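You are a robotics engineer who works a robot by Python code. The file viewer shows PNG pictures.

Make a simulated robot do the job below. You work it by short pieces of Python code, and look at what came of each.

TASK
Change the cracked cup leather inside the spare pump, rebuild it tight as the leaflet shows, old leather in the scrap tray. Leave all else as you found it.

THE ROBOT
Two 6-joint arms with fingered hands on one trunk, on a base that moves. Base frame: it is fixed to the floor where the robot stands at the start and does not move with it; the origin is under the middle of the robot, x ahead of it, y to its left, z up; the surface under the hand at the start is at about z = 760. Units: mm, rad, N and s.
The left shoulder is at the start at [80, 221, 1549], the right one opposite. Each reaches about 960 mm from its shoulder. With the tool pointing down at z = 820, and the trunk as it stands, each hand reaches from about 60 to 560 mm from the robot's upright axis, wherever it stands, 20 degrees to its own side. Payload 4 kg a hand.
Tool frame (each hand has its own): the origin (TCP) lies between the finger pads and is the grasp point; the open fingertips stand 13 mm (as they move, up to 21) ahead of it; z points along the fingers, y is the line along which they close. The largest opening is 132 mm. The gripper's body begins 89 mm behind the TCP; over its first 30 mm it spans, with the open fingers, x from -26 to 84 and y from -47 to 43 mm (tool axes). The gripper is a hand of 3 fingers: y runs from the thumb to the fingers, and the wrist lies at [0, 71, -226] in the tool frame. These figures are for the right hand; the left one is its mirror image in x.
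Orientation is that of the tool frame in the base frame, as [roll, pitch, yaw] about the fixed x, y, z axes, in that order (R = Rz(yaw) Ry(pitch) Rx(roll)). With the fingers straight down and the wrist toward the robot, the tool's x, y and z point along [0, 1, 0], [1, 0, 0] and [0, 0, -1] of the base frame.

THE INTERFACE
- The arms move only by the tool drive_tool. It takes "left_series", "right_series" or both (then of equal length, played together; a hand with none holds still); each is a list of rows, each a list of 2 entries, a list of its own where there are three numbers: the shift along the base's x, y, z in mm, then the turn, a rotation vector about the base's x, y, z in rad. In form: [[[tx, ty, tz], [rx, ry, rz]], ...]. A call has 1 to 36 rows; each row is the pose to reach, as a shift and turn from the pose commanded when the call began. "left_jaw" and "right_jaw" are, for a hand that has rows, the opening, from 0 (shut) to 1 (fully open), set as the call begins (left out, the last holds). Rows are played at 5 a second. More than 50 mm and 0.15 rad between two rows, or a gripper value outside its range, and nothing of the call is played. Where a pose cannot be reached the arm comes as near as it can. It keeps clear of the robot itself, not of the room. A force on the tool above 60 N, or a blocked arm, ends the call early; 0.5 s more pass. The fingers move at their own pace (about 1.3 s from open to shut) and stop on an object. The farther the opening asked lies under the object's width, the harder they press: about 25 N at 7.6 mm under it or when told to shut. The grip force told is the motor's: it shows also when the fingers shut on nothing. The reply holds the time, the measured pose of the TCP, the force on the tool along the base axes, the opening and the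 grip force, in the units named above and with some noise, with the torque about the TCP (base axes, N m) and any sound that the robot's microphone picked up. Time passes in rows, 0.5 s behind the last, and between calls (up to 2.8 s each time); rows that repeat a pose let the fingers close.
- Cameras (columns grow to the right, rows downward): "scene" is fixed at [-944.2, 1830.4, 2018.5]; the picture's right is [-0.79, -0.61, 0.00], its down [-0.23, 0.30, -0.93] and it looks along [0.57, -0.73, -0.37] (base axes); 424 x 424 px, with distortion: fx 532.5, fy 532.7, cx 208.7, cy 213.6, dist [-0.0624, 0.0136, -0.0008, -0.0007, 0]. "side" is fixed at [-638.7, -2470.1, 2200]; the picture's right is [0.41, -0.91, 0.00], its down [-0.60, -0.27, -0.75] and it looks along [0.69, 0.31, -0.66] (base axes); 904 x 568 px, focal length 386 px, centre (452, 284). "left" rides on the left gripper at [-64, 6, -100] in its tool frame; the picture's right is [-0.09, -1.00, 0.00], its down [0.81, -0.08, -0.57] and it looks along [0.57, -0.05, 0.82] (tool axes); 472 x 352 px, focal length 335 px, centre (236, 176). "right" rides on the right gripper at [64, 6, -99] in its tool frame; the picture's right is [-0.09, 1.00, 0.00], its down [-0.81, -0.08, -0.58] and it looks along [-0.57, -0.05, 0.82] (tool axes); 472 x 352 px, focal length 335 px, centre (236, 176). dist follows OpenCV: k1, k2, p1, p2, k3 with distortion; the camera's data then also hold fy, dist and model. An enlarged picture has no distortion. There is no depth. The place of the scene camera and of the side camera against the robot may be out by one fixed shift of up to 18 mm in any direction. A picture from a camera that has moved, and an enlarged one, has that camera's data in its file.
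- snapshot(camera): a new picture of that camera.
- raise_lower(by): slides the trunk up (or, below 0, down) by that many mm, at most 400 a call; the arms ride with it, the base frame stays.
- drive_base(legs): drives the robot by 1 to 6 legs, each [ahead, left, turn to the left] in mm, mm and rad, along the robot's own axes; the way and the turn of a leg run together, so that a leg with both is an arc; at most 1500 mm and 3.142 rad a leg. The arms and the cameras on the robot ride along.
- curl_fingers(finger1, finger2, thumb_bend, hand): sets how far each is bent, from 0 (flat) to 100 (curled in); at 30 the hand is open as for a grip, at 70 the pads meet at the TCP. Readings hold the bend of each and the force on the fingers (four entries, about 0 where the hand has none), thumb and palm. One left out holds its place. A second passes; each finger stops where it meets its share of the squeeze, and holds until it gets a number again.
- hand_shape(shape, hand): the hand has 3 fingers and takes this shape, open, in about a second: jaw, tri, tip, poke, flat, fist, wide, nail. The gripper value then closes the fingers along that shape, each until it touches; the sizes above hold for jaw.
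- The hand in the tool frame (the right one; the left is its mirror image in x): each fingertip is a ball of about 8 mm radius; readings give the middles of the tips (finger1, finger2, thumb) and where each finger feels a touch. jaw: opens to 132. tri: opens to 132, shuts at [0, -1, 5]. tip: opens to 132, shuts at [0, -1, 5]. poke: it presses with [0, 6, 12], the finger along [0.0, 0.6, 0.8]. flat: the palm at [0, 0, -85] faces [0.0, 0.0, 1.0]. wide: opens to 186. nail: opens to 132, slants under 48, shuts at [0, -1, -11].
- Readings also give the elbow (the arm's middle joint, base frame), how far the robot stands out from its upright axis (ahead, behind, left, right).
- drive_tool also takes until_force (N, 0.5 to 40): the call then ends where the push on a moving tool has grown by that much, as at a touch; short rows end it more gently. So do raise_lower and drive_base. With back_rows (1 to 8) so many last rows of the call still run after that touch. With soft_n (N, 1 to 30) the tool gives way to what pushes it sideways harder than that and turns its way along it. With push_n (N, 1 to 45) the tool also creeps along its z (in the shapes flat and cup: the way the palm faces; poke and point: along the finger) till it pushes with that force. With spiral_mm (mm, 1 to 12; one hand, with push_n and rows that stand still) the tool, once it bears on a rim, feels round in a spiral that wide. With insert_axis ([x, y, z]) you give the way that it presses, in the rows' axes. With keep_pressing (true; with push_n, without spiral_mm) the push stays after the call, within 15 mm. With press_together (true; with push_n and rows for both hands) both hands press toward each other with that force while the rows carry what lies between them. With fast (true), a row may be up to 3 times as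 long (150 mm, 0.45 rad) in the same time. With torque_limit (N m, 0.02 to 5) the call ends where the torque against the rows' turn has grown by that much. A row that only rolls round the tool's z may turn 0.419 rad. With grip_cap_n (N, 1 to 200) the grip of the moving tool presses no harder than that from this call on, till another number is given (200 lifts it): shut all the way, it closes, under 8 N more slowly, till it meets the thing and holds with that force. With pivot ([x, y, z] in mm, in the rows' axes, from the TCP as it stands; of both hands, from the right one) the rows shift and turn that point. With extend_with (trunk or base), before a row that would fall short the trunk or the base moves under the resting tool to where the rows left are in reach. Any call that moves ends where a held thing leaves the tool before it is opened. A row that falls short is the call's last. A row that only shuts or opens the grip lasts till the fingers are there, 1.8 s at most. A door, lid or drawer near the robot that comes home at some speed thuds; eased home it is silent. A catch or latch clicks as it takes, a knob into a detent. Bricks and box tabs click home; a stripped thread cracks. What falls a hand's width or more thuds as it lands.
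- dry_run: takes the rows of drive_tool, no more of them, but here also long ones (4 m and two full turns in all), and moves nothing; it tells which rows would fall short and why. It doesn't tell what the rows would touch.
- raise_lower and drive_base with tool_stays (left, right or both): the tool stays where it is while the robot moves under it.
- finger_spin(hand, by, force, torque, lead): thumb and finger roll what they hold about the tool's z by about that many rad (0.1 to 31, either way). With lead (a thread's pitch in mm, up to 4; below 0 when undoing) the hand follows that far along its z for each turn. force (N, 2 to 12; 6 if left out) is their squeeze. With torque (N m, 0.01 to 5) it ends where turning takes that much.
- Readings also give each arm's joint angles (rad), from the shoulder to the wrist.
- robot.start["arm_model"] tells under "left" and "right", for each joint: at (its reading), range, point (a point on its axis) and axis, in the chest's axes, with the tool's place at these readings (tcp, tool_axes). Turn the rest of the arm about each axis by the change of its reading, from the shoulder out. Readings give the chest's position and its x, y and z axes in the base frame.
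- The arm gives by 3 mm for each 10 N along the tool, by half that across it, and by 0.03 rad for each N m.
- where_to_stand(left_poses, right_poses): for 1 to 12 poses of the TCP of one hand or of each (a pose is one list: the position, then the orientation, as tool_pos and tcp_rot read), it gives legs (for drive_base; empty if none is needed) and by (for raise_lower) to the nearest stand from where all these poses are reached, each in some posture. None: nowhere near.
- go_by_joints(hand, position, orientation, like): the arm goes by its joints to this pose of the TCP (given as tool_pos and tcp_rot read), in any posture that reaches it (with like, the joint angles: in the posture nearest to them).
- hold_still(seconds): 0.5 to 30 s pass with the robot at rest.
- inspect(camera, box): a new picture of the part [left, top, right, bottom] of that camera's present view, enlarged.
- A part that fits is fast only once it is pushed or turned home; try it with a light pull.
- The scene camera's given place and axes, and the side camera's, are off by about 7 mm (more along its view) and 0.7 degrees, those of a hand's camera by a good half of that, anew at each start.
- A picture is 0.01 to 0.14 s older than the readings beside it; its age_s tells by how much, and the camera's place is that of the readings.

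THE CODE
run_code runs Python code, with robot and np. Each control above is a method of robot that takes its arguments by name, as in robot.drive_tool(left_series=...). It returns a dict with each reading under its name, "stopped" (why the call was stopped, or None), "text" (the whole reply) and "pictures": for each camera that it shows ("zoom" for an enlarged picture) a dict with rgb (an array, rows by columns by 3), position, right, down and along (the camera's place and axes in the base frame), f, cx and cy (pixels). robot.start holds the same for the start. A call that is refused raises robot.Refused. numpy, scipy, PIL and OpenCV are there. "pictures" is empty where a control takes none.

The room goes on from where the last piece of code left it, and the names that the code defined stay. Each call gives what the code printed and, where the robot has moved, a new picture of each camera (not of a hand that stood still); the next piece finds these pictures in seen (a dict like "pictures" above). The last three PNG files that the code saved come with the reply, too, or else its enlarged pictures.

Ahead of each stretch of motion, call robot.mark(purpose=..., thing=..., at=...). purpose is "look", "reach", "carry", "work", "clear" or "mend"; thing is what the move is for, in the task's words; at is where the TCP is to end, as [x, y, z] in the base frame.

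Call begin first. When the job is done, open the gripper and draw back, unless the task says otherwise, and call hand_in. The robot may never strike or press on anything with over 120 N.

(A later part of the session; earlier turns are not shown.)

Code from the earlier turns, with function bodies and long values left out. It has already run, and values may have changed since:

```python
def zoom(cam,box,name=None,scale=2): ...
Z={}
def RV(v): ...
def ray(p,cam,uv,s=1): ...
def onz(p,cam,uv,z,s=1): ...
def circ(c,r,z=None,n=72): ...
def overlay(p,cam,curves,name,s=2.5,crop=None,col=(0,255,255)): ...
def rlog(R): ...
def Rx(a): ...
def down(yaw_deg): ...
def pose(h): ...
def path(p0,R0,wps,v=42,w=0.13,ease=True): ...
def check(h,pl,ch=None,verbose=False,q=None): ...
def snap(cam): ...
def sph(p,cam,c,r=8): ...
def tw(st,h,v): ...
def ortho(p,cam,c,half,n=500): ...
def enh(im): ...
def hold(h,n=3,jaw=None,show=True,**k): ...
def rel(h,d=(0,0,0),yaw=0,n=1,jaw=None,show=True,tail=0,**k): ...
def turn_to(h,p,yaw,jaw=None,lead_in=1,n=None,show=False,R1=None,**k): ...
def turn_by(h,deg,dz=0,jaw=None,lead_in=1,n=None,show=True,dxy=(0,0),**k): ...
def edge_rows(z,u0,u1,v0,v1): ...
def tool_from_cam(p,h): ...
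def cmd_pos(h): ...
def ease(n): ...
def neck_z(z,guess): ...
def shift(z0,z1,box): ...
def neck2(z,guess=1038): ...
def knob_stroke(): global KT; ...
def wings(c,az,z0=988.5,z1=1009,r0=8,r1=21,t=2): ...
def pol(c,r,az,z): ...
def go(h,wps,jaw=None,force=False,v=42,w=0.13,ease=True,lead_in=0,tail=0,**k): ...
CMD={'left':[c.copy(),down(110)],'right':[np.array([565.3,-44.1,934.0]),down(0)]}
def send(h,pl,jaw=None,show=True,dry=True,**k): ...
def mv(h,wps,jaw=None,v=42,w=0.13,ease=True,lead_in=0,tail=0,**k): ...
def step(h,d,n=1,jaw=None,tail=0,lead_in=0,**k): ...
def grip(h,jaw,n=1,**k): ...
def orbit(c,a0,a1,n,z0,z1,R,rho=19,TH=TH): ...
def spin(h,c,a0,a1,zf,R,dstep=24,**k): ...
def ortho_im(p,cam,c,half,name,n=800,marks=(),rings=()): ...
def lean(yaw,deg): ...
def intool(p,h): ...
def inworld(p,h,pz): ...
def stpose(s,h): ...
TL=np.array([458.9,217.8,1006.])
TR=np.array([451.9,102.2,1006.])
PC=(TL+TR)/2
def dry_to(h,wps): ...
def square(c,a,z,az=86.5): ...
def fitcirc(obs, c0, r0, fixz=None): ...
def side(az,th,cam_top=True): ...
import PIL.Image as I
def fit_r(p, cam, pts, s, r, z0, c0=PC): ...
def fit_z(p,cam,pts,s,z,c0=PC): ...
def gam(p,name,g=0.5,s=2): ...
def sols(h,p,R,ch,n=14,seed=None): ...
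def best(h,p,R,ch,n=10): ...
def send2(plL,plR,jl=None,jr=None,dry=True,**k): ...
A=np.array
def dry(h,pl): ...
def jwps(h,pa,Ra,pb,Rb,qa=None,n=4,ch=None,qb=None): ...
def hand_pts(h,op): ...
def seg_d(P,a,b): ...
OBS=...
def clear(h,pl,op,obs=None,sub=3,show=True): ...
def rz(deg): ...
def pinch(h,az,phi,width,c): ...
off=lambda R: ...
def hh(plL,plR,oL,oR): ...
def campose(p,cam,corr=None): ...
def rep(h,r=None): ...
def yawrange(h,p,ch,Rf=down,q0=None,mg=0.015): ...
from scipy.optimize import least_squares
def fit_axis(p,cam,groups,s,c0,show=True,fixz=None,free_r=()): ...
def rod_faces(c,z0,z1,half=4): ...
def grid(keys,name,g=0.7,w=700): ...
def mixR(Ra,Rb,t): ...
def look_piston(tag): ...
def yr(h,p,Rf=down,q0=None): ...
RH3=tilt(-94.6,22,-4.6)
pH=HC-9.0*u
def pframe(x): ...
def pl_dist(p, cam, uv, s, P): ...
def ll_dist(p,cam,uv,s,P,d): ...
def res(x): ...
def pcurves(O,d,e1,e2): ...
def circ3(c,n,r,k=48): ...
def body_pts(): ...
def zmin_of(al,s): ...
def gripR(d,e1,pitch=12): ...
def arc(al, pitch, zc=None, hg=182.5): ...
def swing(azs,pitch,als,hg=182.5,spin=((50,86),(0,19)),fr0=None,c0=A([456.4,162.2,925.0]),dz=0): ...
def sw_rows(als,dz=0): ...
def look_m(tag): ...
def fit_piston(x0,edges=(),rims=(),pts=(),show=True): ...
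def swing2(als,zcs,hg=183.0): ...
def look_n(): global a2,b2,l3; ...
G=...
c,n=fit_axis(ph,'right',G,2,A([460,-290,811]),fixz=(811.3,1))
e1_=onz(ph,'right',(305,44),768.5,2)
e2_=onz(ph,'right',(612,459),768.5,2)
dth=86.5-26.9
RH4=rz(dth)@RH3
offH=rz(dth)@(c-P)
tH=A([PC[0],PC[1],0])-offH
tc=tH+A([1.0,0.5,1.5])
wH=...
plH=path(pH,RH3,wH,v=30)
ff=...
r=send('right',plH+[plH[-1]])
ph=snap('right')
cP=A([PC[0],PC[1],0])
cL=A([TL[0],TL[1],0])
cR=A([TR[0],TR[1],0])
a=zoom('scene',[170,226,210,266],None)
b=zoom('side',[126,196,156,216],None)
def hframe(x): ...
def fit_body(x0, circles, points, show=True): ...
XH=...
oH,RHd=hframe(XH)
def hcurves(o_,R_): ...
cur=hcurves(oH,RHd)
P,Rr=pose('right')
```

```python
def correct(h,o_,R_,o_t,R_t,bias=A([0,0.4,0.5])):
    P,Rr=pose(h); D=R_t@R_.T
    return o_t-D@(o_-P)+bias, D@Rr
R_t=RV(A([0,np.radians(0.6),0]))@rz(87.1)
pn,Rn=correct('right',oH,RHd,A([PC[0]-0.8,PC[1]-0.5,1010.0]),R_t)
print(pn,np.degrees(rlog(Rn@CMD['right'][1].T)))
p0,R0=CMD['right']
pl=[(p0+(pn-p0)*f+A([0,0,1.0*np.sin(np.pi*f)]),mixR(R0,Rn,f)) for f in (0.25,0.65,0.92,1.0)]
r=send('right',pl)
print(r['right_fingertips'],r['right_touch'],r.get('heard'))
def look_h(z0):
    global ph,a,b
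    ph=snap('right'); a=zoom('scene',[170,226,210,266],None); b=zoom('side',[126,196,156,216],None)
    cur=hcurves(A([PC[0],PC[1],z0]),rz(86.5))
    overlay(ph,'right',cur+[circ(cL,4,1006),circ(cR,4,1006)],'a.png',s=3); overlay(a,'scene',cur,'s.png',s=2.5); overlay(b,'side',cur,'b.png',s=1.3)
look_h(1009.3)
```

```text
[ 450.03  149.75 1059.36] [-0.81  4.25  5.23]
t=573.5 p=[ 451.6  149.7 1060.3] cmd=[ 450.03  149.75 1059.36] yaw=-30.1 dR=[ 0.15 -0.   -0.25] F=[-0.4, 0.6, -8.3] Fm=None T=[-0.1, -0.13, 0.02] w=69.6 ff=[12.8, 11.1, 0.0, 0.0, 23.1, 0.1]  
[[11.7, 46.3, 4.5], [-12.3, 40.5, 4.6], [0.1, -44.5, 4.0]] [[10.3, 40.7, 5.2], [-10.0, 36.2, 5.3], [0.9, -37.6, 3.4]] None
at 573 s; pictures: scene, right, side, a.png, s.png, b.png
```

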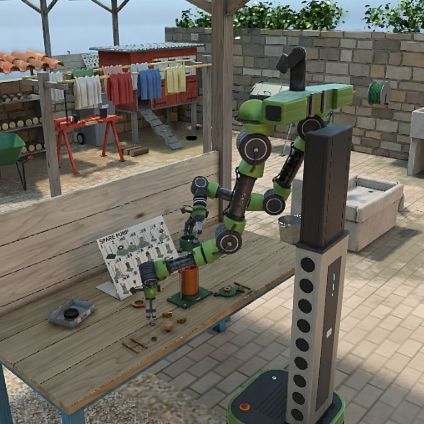

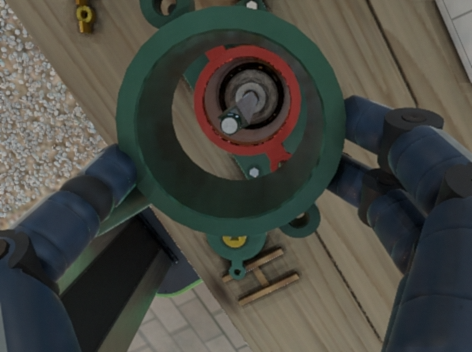

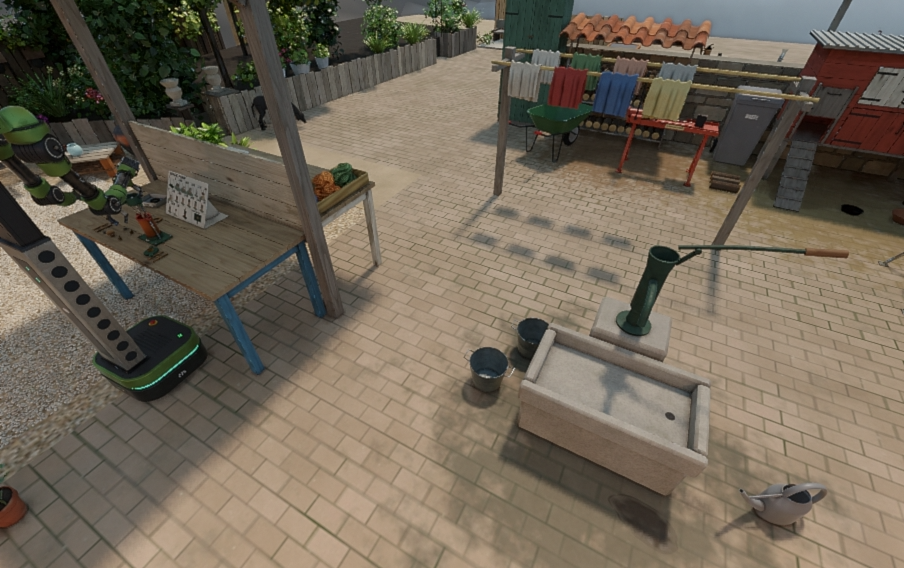

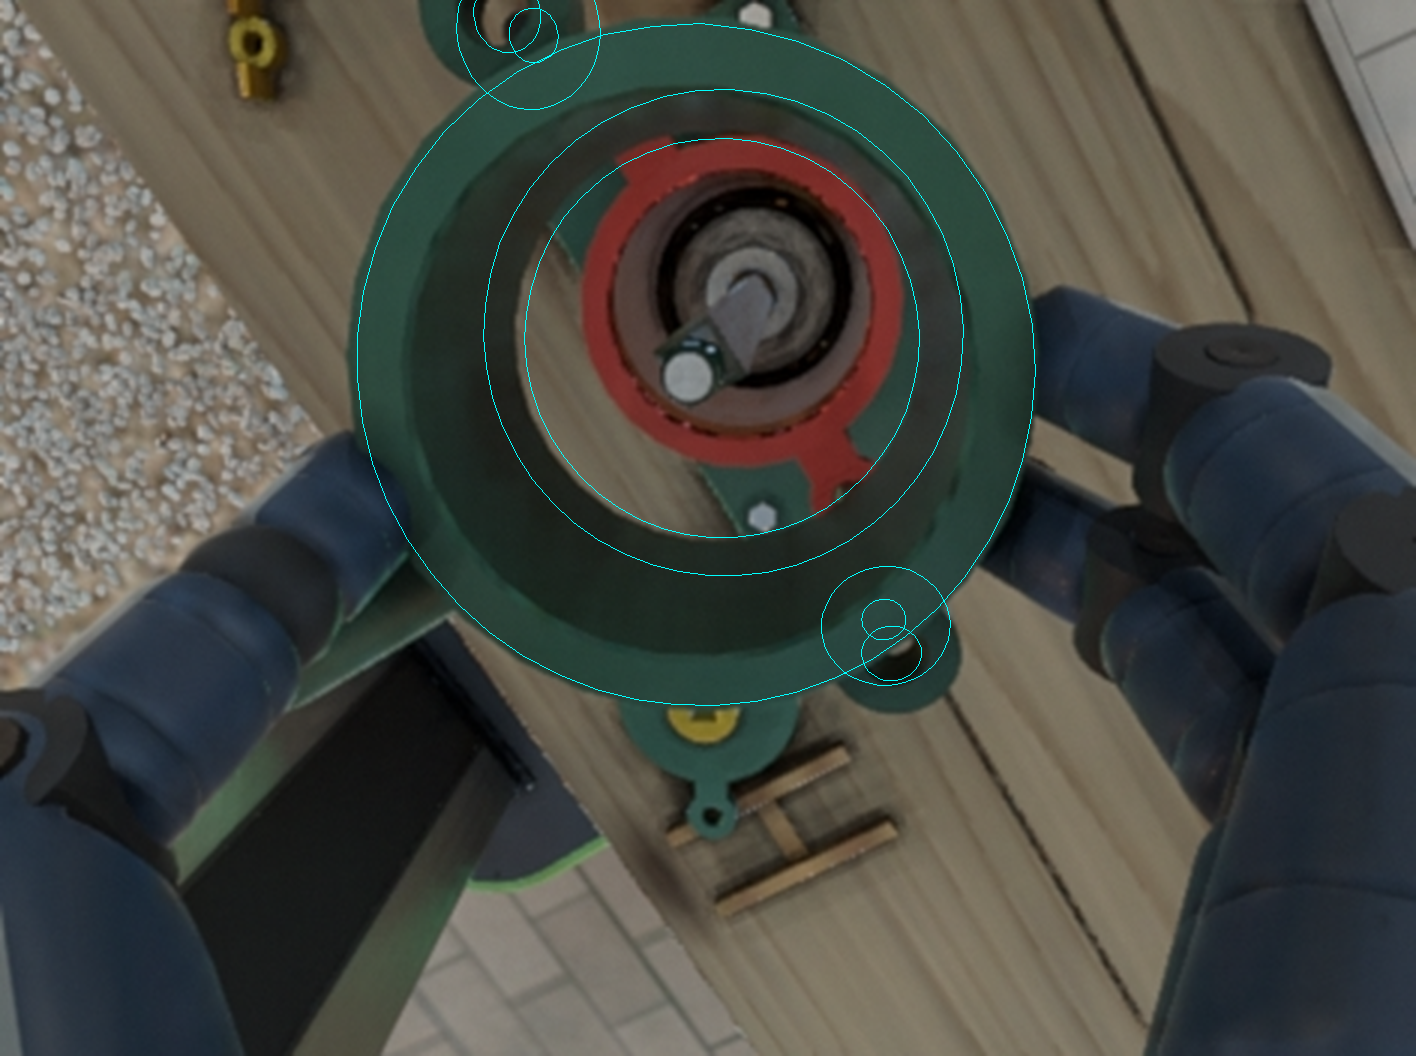

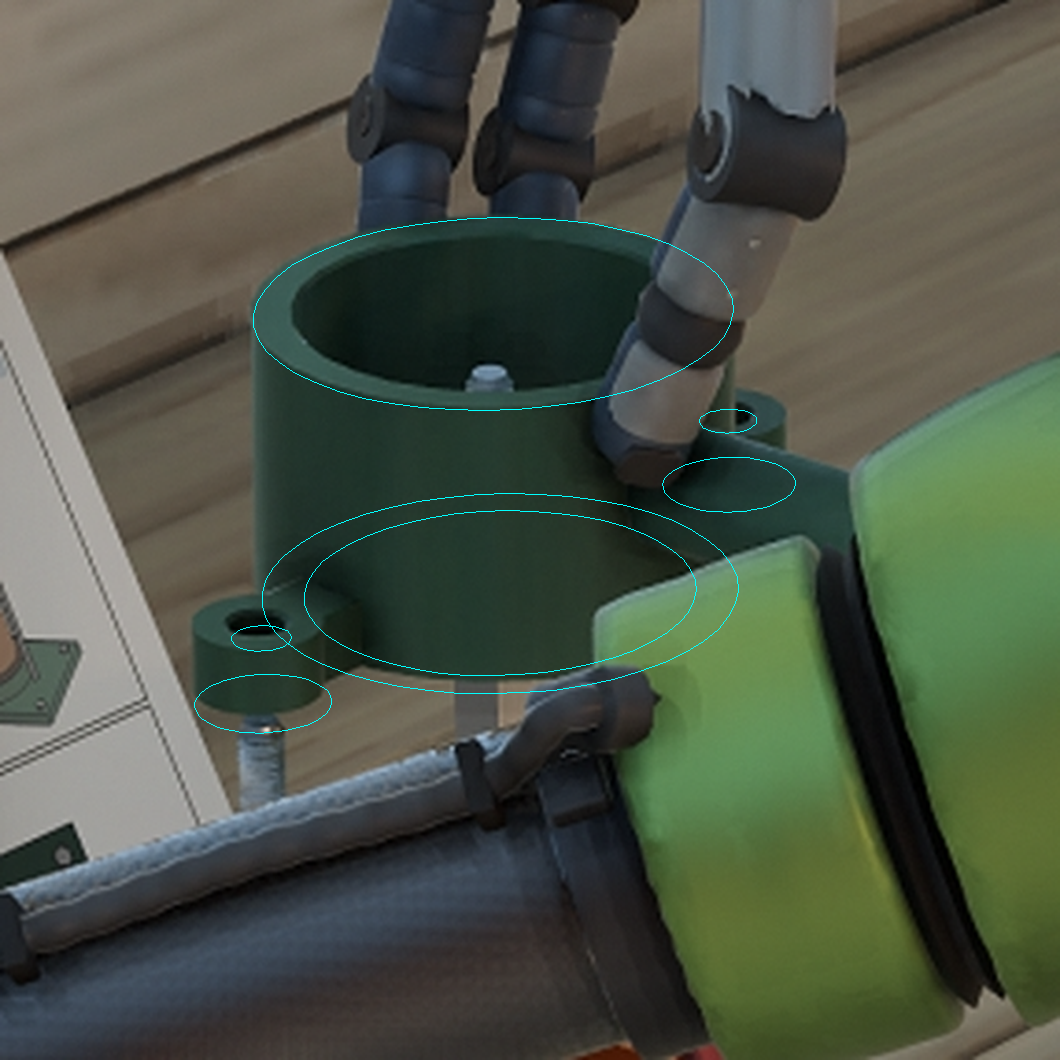

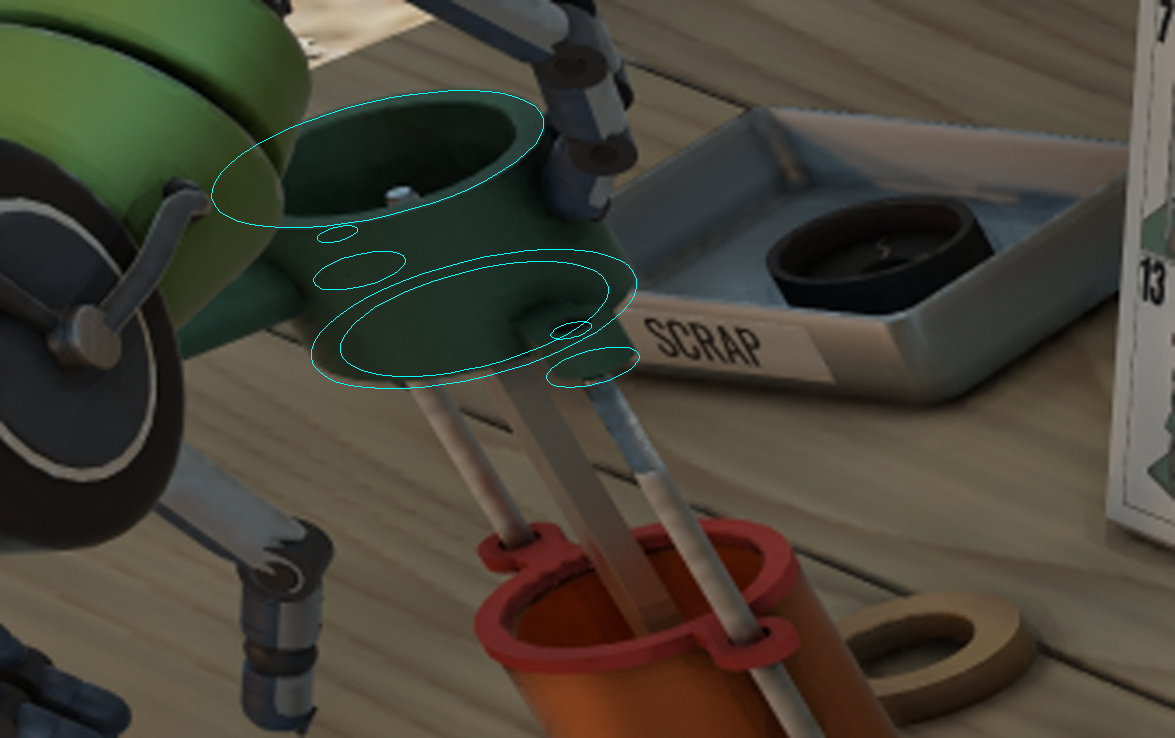

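```python
p0,R0=CMD['right']; p1=p0+A([0.5,-0.2,0])
r=send('right',[(p1+A([0,0,-dz]),R0) for dz in (3,7,11,15,20,25)],until_force=4)
if not r['stopped']:
    p2=A([p1[0]+0.3,p1[1]+0.3,972.0])
    pl=path(CMD['right'][0],R0,[(p2,R0)],v=14)
    clear('right',pl+[(p2-A([0,0,9]),R0)],82,{k:OBS[k] for k in ('TL','TR','rod')})
    r=send('right',pl+[(p2-A([0,0,dz]),R0) for dz in (4,7,10,13,15)],until_force=7)
print(r['right_fingertips'],r['right_touch'],r.get('heard'))
ph=snap('right'); gam(ph,'a.png',0.65,2)
a=zoom('scene',[170,236,210,276],None); b=zoom('side',[130,204,160,224],None)
cur=hcurves(A([PC[0],PC[1],917]),rz(86.5))
overlay(a,'scene',cur,'s.png',s=2.2); overlay(b,'side',cur,'b.png',s=1.3)
```

```text
t=574.7 p=[ 450.9  148.  1054.2] cmd=[ 450.54  149.67 1054.08] yaw=-30.1 dR=[ 0.05  0.06 -0.25] F=[-1.7, 0.6, -7.4] Fm=None T=[-0.1, -0.1, -0.07] w=69.3 ff=[12.5, 11.5, 0.0, 0.0, 25.0, 0.0] STOP stopped in row 4 (right hand): the force on the tool changed by as muc 
[[12.2, 45.0, 4.9], [-12.1, 40.0, 6.0], [0.1, -44.5, 4.0]] [[9.4, 39.4, 4.3], [-9.8, 36.1, 5.8], [1.8, -38.9, 3.8]] None
at 575 s; pictures: scene, right, side, a.png, s.png, b.png
```

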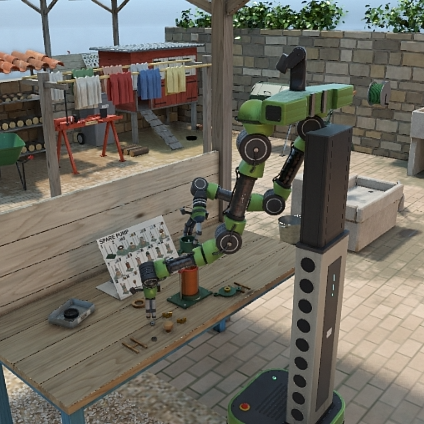

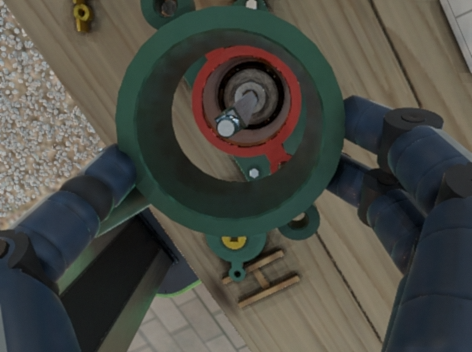

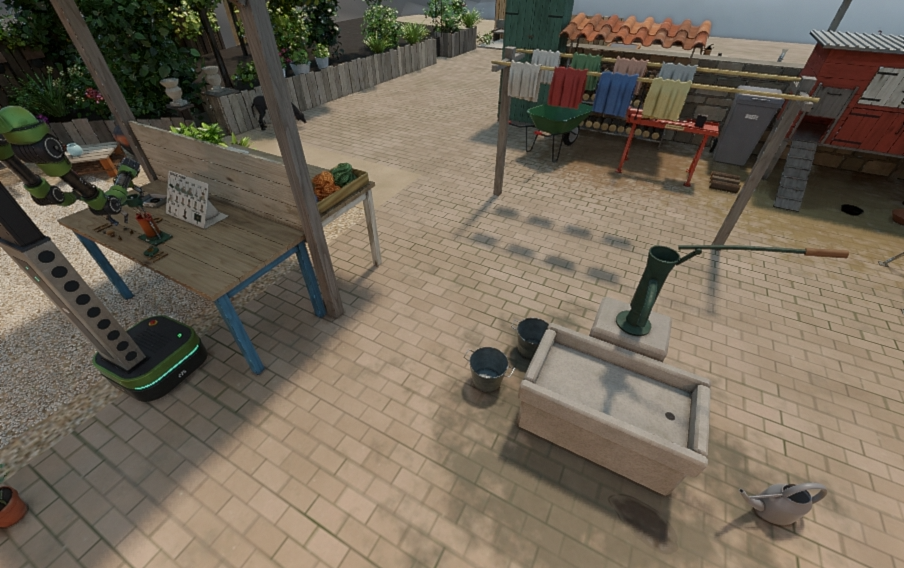

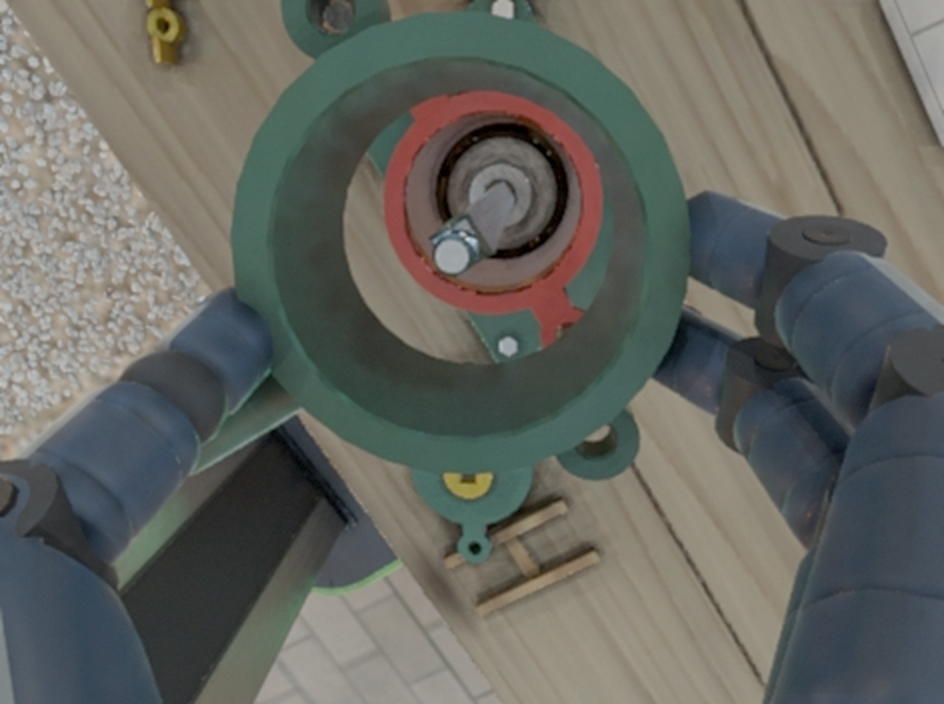

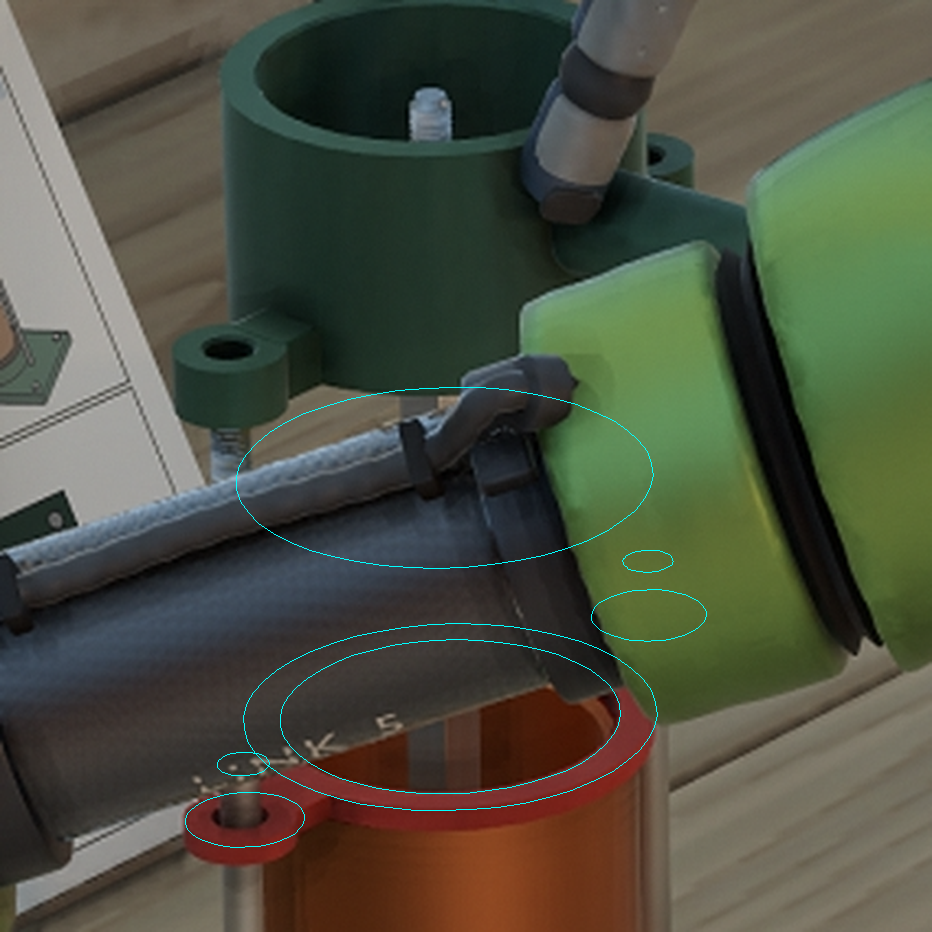

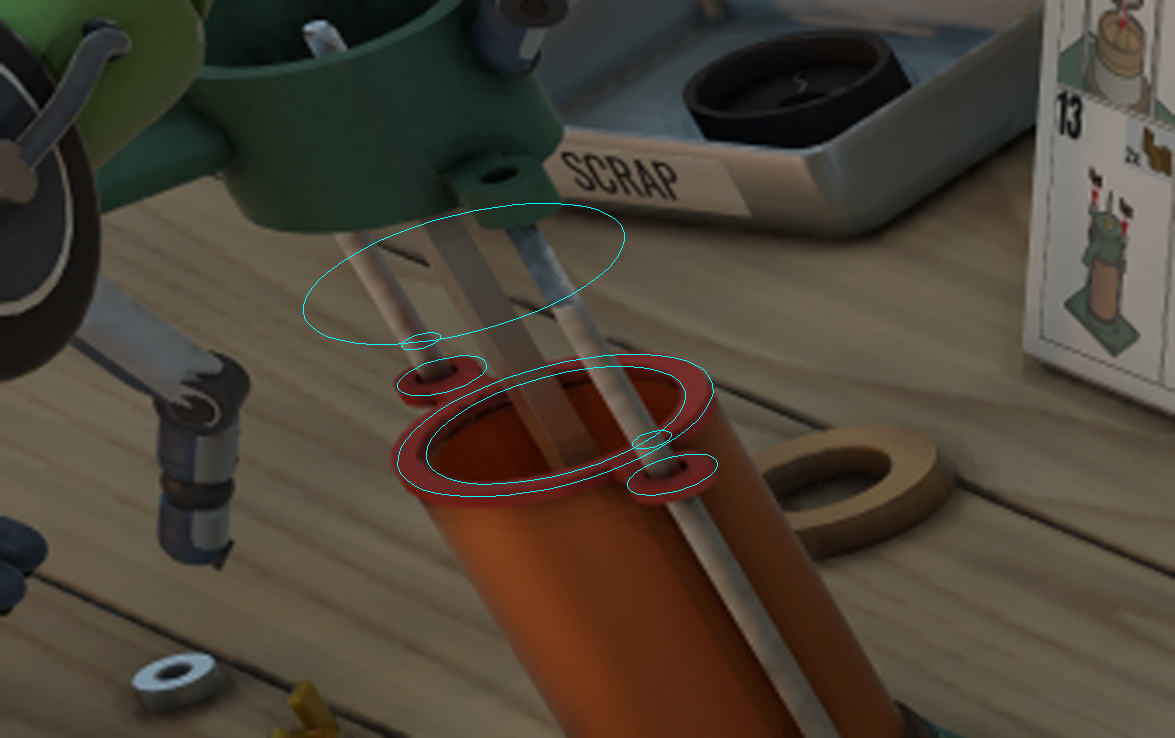

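```python
z1=zoom('right',[130,0,210,50],None); z2=zoom('right',[265,190,335,245],None)
Z['t1']=z1; Z['t2']=z2
z3=zoom('side',[140,209,148,214.5],None); z4=zoom('scene',[175,246,188,259],None); Z['t3']=z3; Z['t4']=z4
overlay(z1,'right',[circ(cL,4,1006),circ(cL,3,1006),circ(cL,5,1018)],'o1.png',s=1.5)
overlay(z2,'right',[circ(cR,4,1006),circ(cR,3,1006),circ(cR,5,1018),circ(cR,11.5,1018)],'o2.png',s=1.5)
overlay(z3,'side',[circ(cR,4,1006),circ(cR,5,1018),circ(cR,11.5,1018),circ(cR,11.5,1006)],'o3.png',s=0.8)
overlay(z4,'scene',[circ(cL,4,1006),circ(cL,5,1018),circ(cL,11.5,1018),circ(cL,11.5,1006)],'o4.png',s=1.3)
W=I.new('RGB',(1440,1090))
for im,xy in zip(['o1.png','o2.png','o3.png','o4.png'],[(0,0),(720,0),(0,535),(730,535)]):
    x=np.asarray(I.open(im).convert('RGB')); W.paste(I.fromarray(((x/255.)**0.6*255).astype(np.uint8)),xy)
W.save('w.png'); 
import os
for f in ['o1.png','o2.png','o3.png','o4.png']: os.remove(f)
```

```text
at 575 s; pictures: w.png
```

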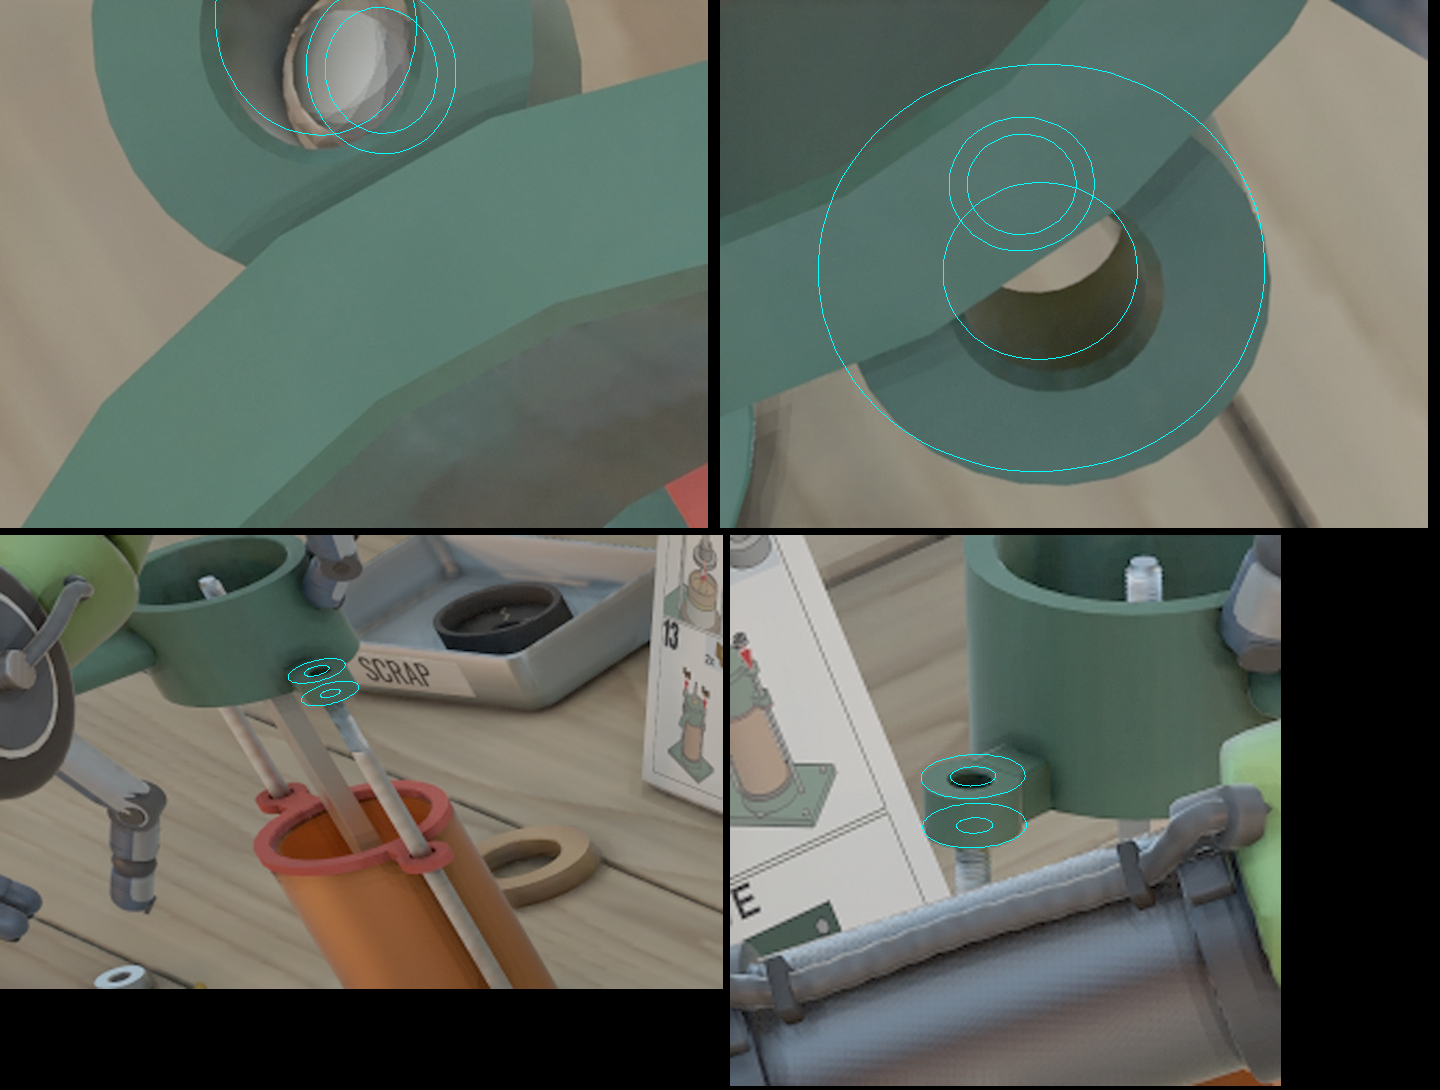

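```python
p0,R0=CMD['right']; R1=rz(-0.4)@R0; p1=p0+A([-0.6,1.4,0.5])
r=send('right',[(p1,R1)]+[(p1+A([0,0,-dz]),R1) for dz in (2,5,9,13,18,23)],until_force=5)
if not r['stopped']:
    p2=A([p1[0]+0.3,p1[1],972.0])
    pl=path(CMD['right'][0],R1,[(p2,R1)],v=14)
    clear('right',pl+[(p2-A([0,0,9]),R1)],82,{k:OBS[k] for k in ('TL','TR','rod')})
    r=send('right',pl+[(p2-A([0,0,dz]),R1) for dz in (4,7,10,13,15)],until_force=7)
print(r['right_fingertips'],r['right_touch'],r.get('heard'))
ph=snap('right'); gam(ph,'a.png',0.65,2)
a=zoom('scene',[170,236,210,276],None); b=zoom('side',[130,204,160,224],None)
overlay(a,'scene',cur,'s.png',s=2.2); overlay(b,'side',cur,'b.png',s=1.3)
```

```text
t=576.6 p=[ 450.2  151.1 1031.6] cmd=[ 449.94  151.07 1031.58] yaw=-30.0 dR=[ 0.07 -0.02  0.25] F=[0.2, 0.3, -8.4] Fm=None T=[-0.13, -0.16, -0.02] w=69.3 ff=[13.2, 12.1, 0.0, 0.1, 24.3, 0.1]  
{'TL': (51.1, 5), 'TR': (11.4, 7), 'rod': (8.1, 7)} zmin 941.0
t=580.5 p=[448.4 152.7 969.9] cmd=[450.33 151.   966.75] yaw=-29.9 dR=[ 0.12 -0.17  0.38] F=[1.6, 0.4, -0.9] Fm=None T=[-0.11, -0.24, 0.11] w=63.5 ff=[14.3, 11.6, 0.0, 0.0, 24.7, 0.1] STOP stopped in row 11 (right hand): the force on the tool changed by as mu 
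[[12.0, 43.0, 4.7], [-11.4, 39.0, 4.2], [-0.4, -40.0, 3.5]] [[11.0, 40.4, 4.8], [-8.9, 36.7, 7.7], [-1.3, -38.0, 3.4]] None
at 581 s; pictures: scene, right, side, a.png, s.png, b.png
```

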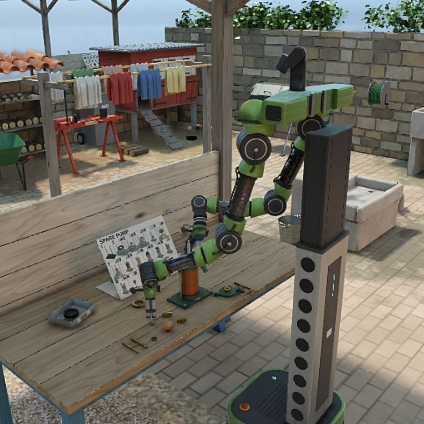

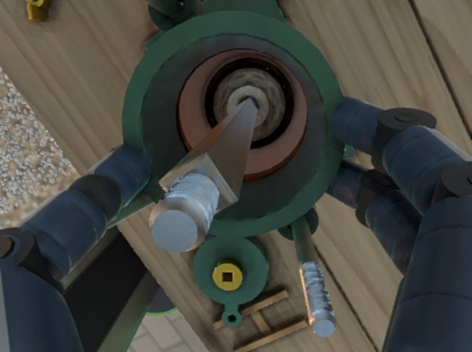

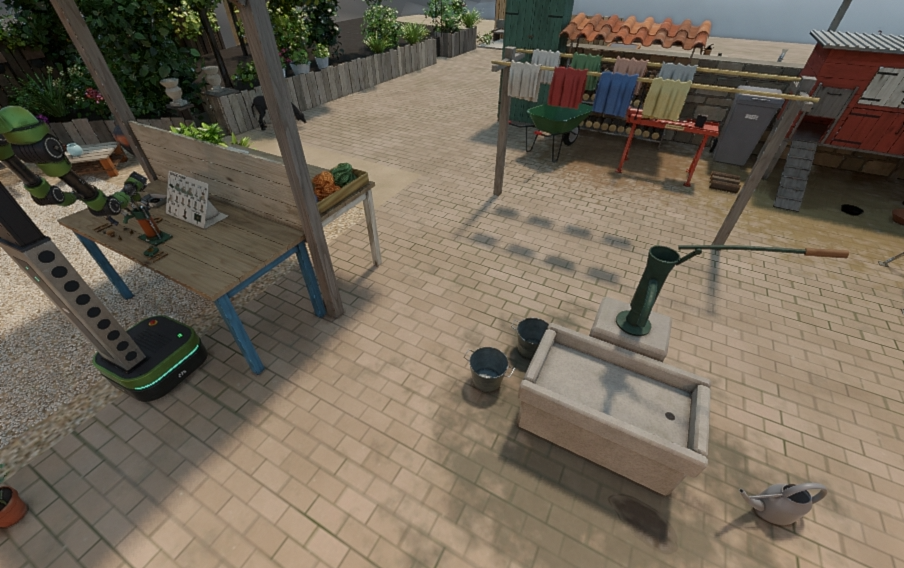

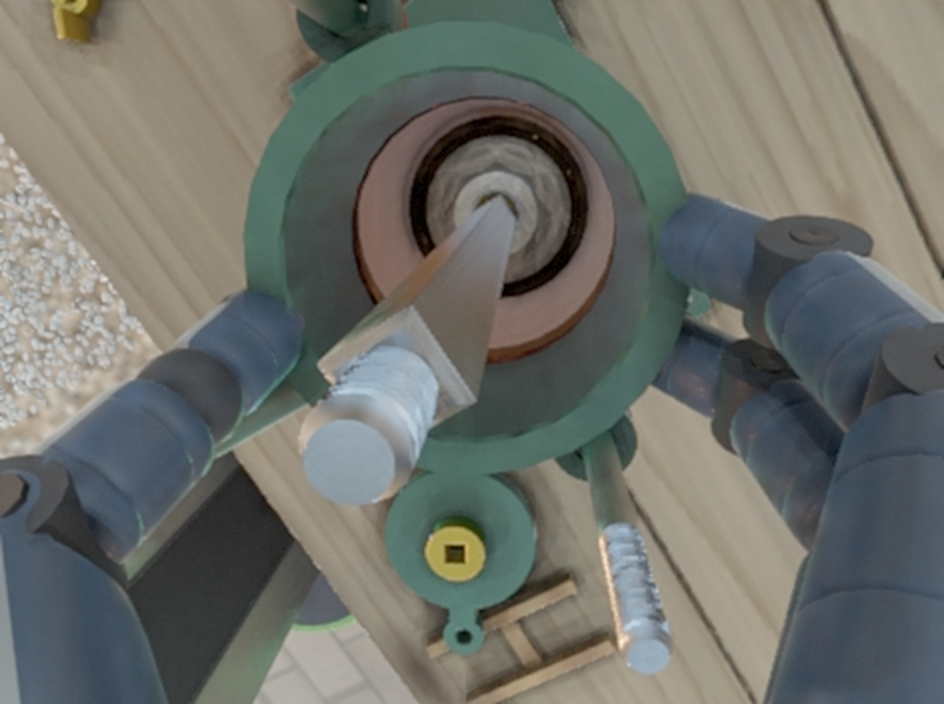

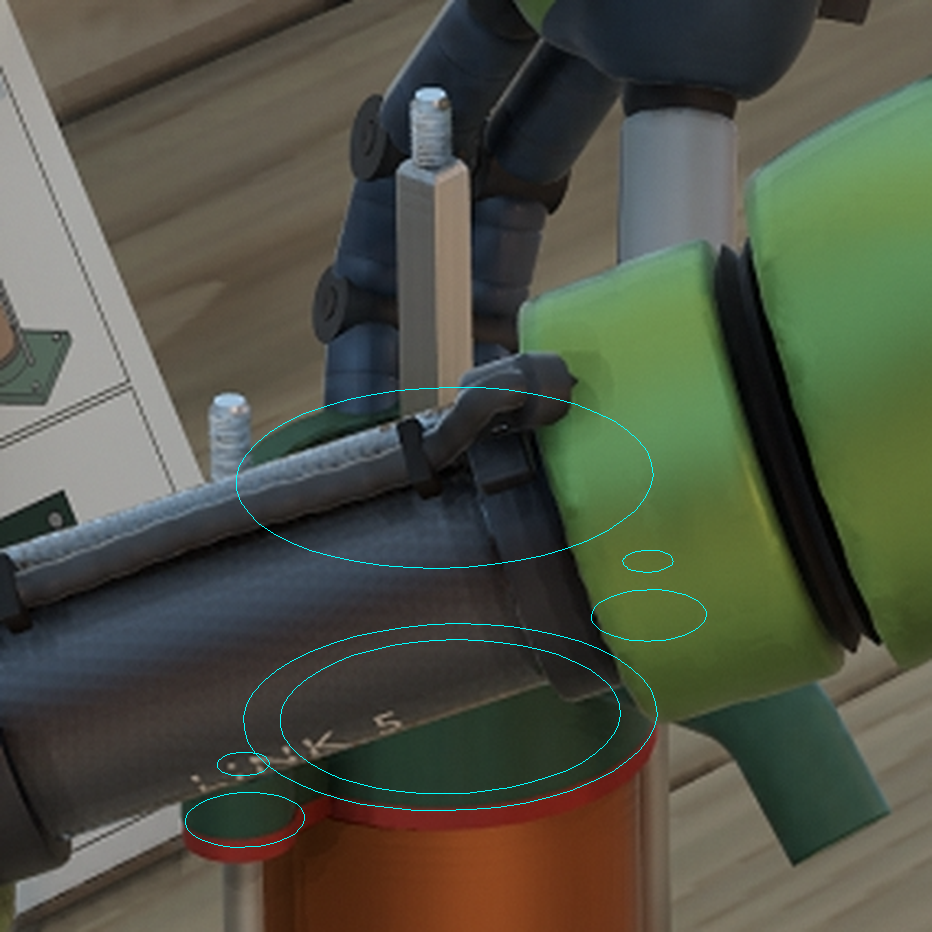

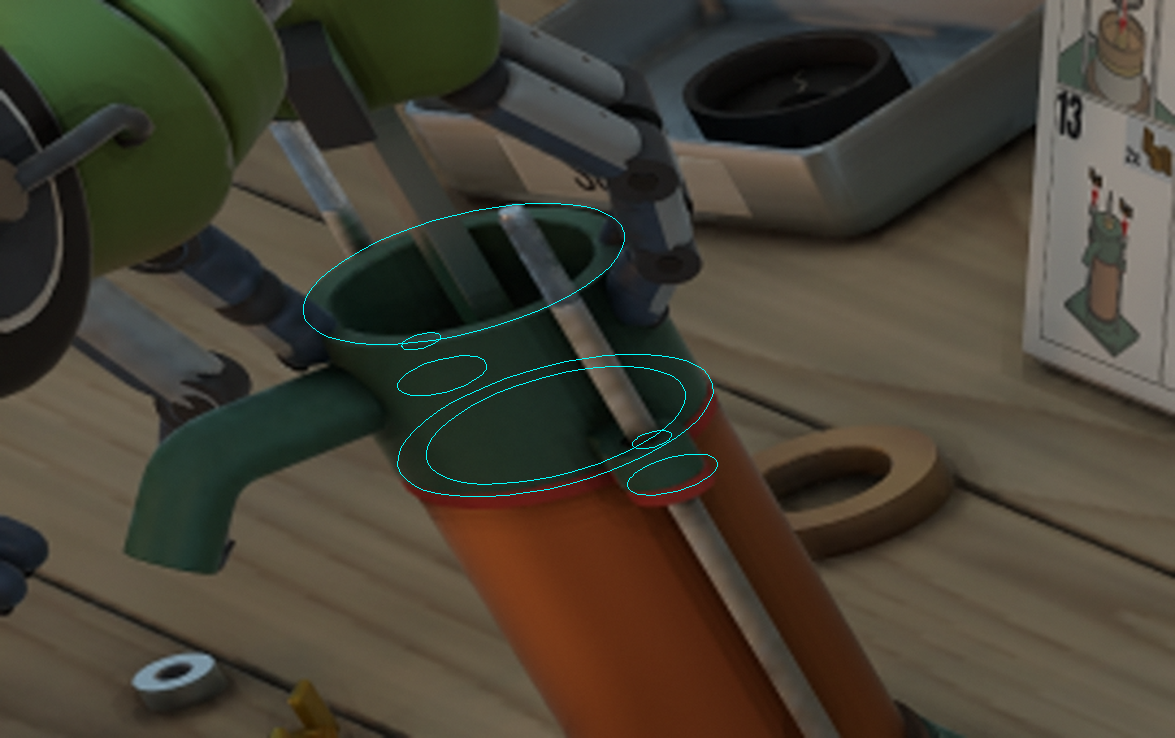

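```python
print('lid bush top',onz(ph,'right',(455,552),782,2),'ear',onz(ph,'right',(464,635),774,2))
p0,R0=CMD['right']; Rl=down(-94)
ub=A([np.cos(np.radians(240)),np.sin(np.radians(240)),0])
wR=[(p0+A([0,0,22]),R0),(p0+A([0,0,55])+12*ub,R0),(p0+A([0,0,70])+70*ub,mixR(R0,Rl,0.15)),(A([365,35,960]),mixR(R0,Rl,0.6)),(A([333,23,835]),Rl)]
plR=path(p0,R0,wR,v=32); print(len(plR),dry('right',plR)); check('right',plR)
OBS6=dict(OBS); OBS6['head']=([PC[0],PC[1],800],[PC[0],PC[1],935],42)
clear('right',plR,104,OBS6)
for p_,R_ in plR: print(np.round(p_))
```

```text
lid bush top [333.21  23.97 782.  ] ear [302.91 -26.4  774.  ]
14 ok
rows 14 worst margin 0.186 end q [-0.6  -0.16  1.51  0.65 -0.98  1.97]
{'TL': (55.8, 0), 'TR': (19.8, 0), 'rod': (18.8, 0), 'spout': (11.1, 0), 'spout2': (22.7, 0), 'head': (17.7, 0)} zmin 819.0
[450. 151. 975.]
[450. 150. 998.]
[ 442.  137. 1024.]
[ 428.  111. 1034.]
[ 412.   86. 1036.]
[ 399.   68. 1026.]
[ 386.   53. 1006.]
[374.  41. 981.]
[363.  34. 956.]
[353.  29. 927.]
[345.  26. 896.]
[338.  24. 866.]
[334.  23. 843.]
[333.  23. 835.]
at 581 s; pictures: scene, side
```

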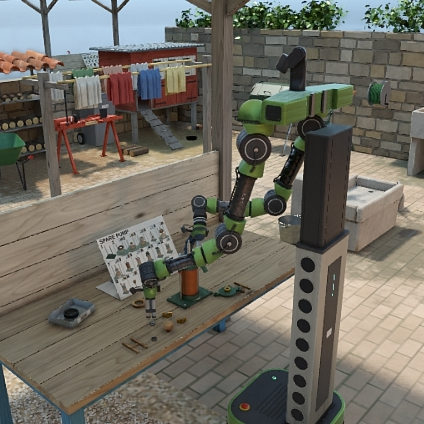

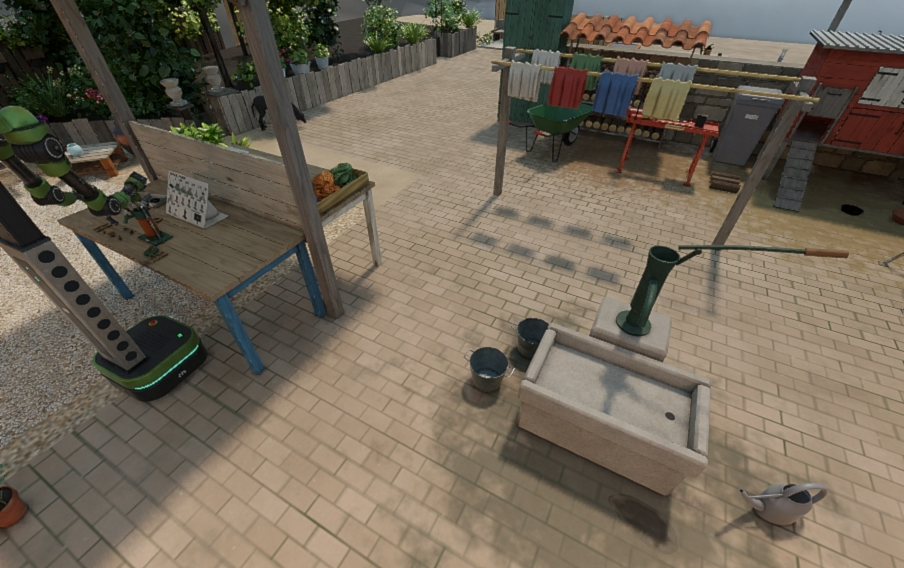

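```python
robot.mark(purpose='clear',thing='head',at=[float(x) for x in p0])
r=send('right',[(p0+A([0,0,1.0]),R0)]*2,jaw=104)
assert r['right_grip_width']>88 and max(r['right_finger forces'])<1.5
robot.mark(purpose='reach',thing='lid',at=[333,23,784])
r=send('right',path(CMD['right'][0],R0,wR,v=32))
ph=snap('right'); Z['lid1']=ph; gam(ph,'a.png',0.65,3)
a=zoom('scene',[170,236,210,276],None); b=zoom('side',[130,204,160,224],None)
overlay(a,'scene',cur,'s.png',s=2.2); overlay(b,'side',cur,'b.png',s=1.3)
```

```text
t=581.5 p=[449.2 150.9 966.3] cmd=[450.33 151.   967.75] yaw=-30.2 dR=[ 0.04 -0.19  0.02] F=[-0.3, -0.1, -0.2] Fm=None T=[0.03, -0.01, -0.04] w=102.4 ff=[0.0, 0.0, 0.1, 0.0, 0.0, 0.0]  
t=585.3 p=[330.6  23.  835. ] cmd=[333.  23. 835.] yaw=-94.0 dR=[0.21 0.04 0.05] F=[-0.6, -0.6, -0.2] Fm=None T=[0.02, 0.0, -0.02] w=105.7 ff=[0.0, 0.0, 0.0, 0.0, 0.0, 0.0]
at 585 s; pictures: scene, right, side, a.png, s.png, b.png
```

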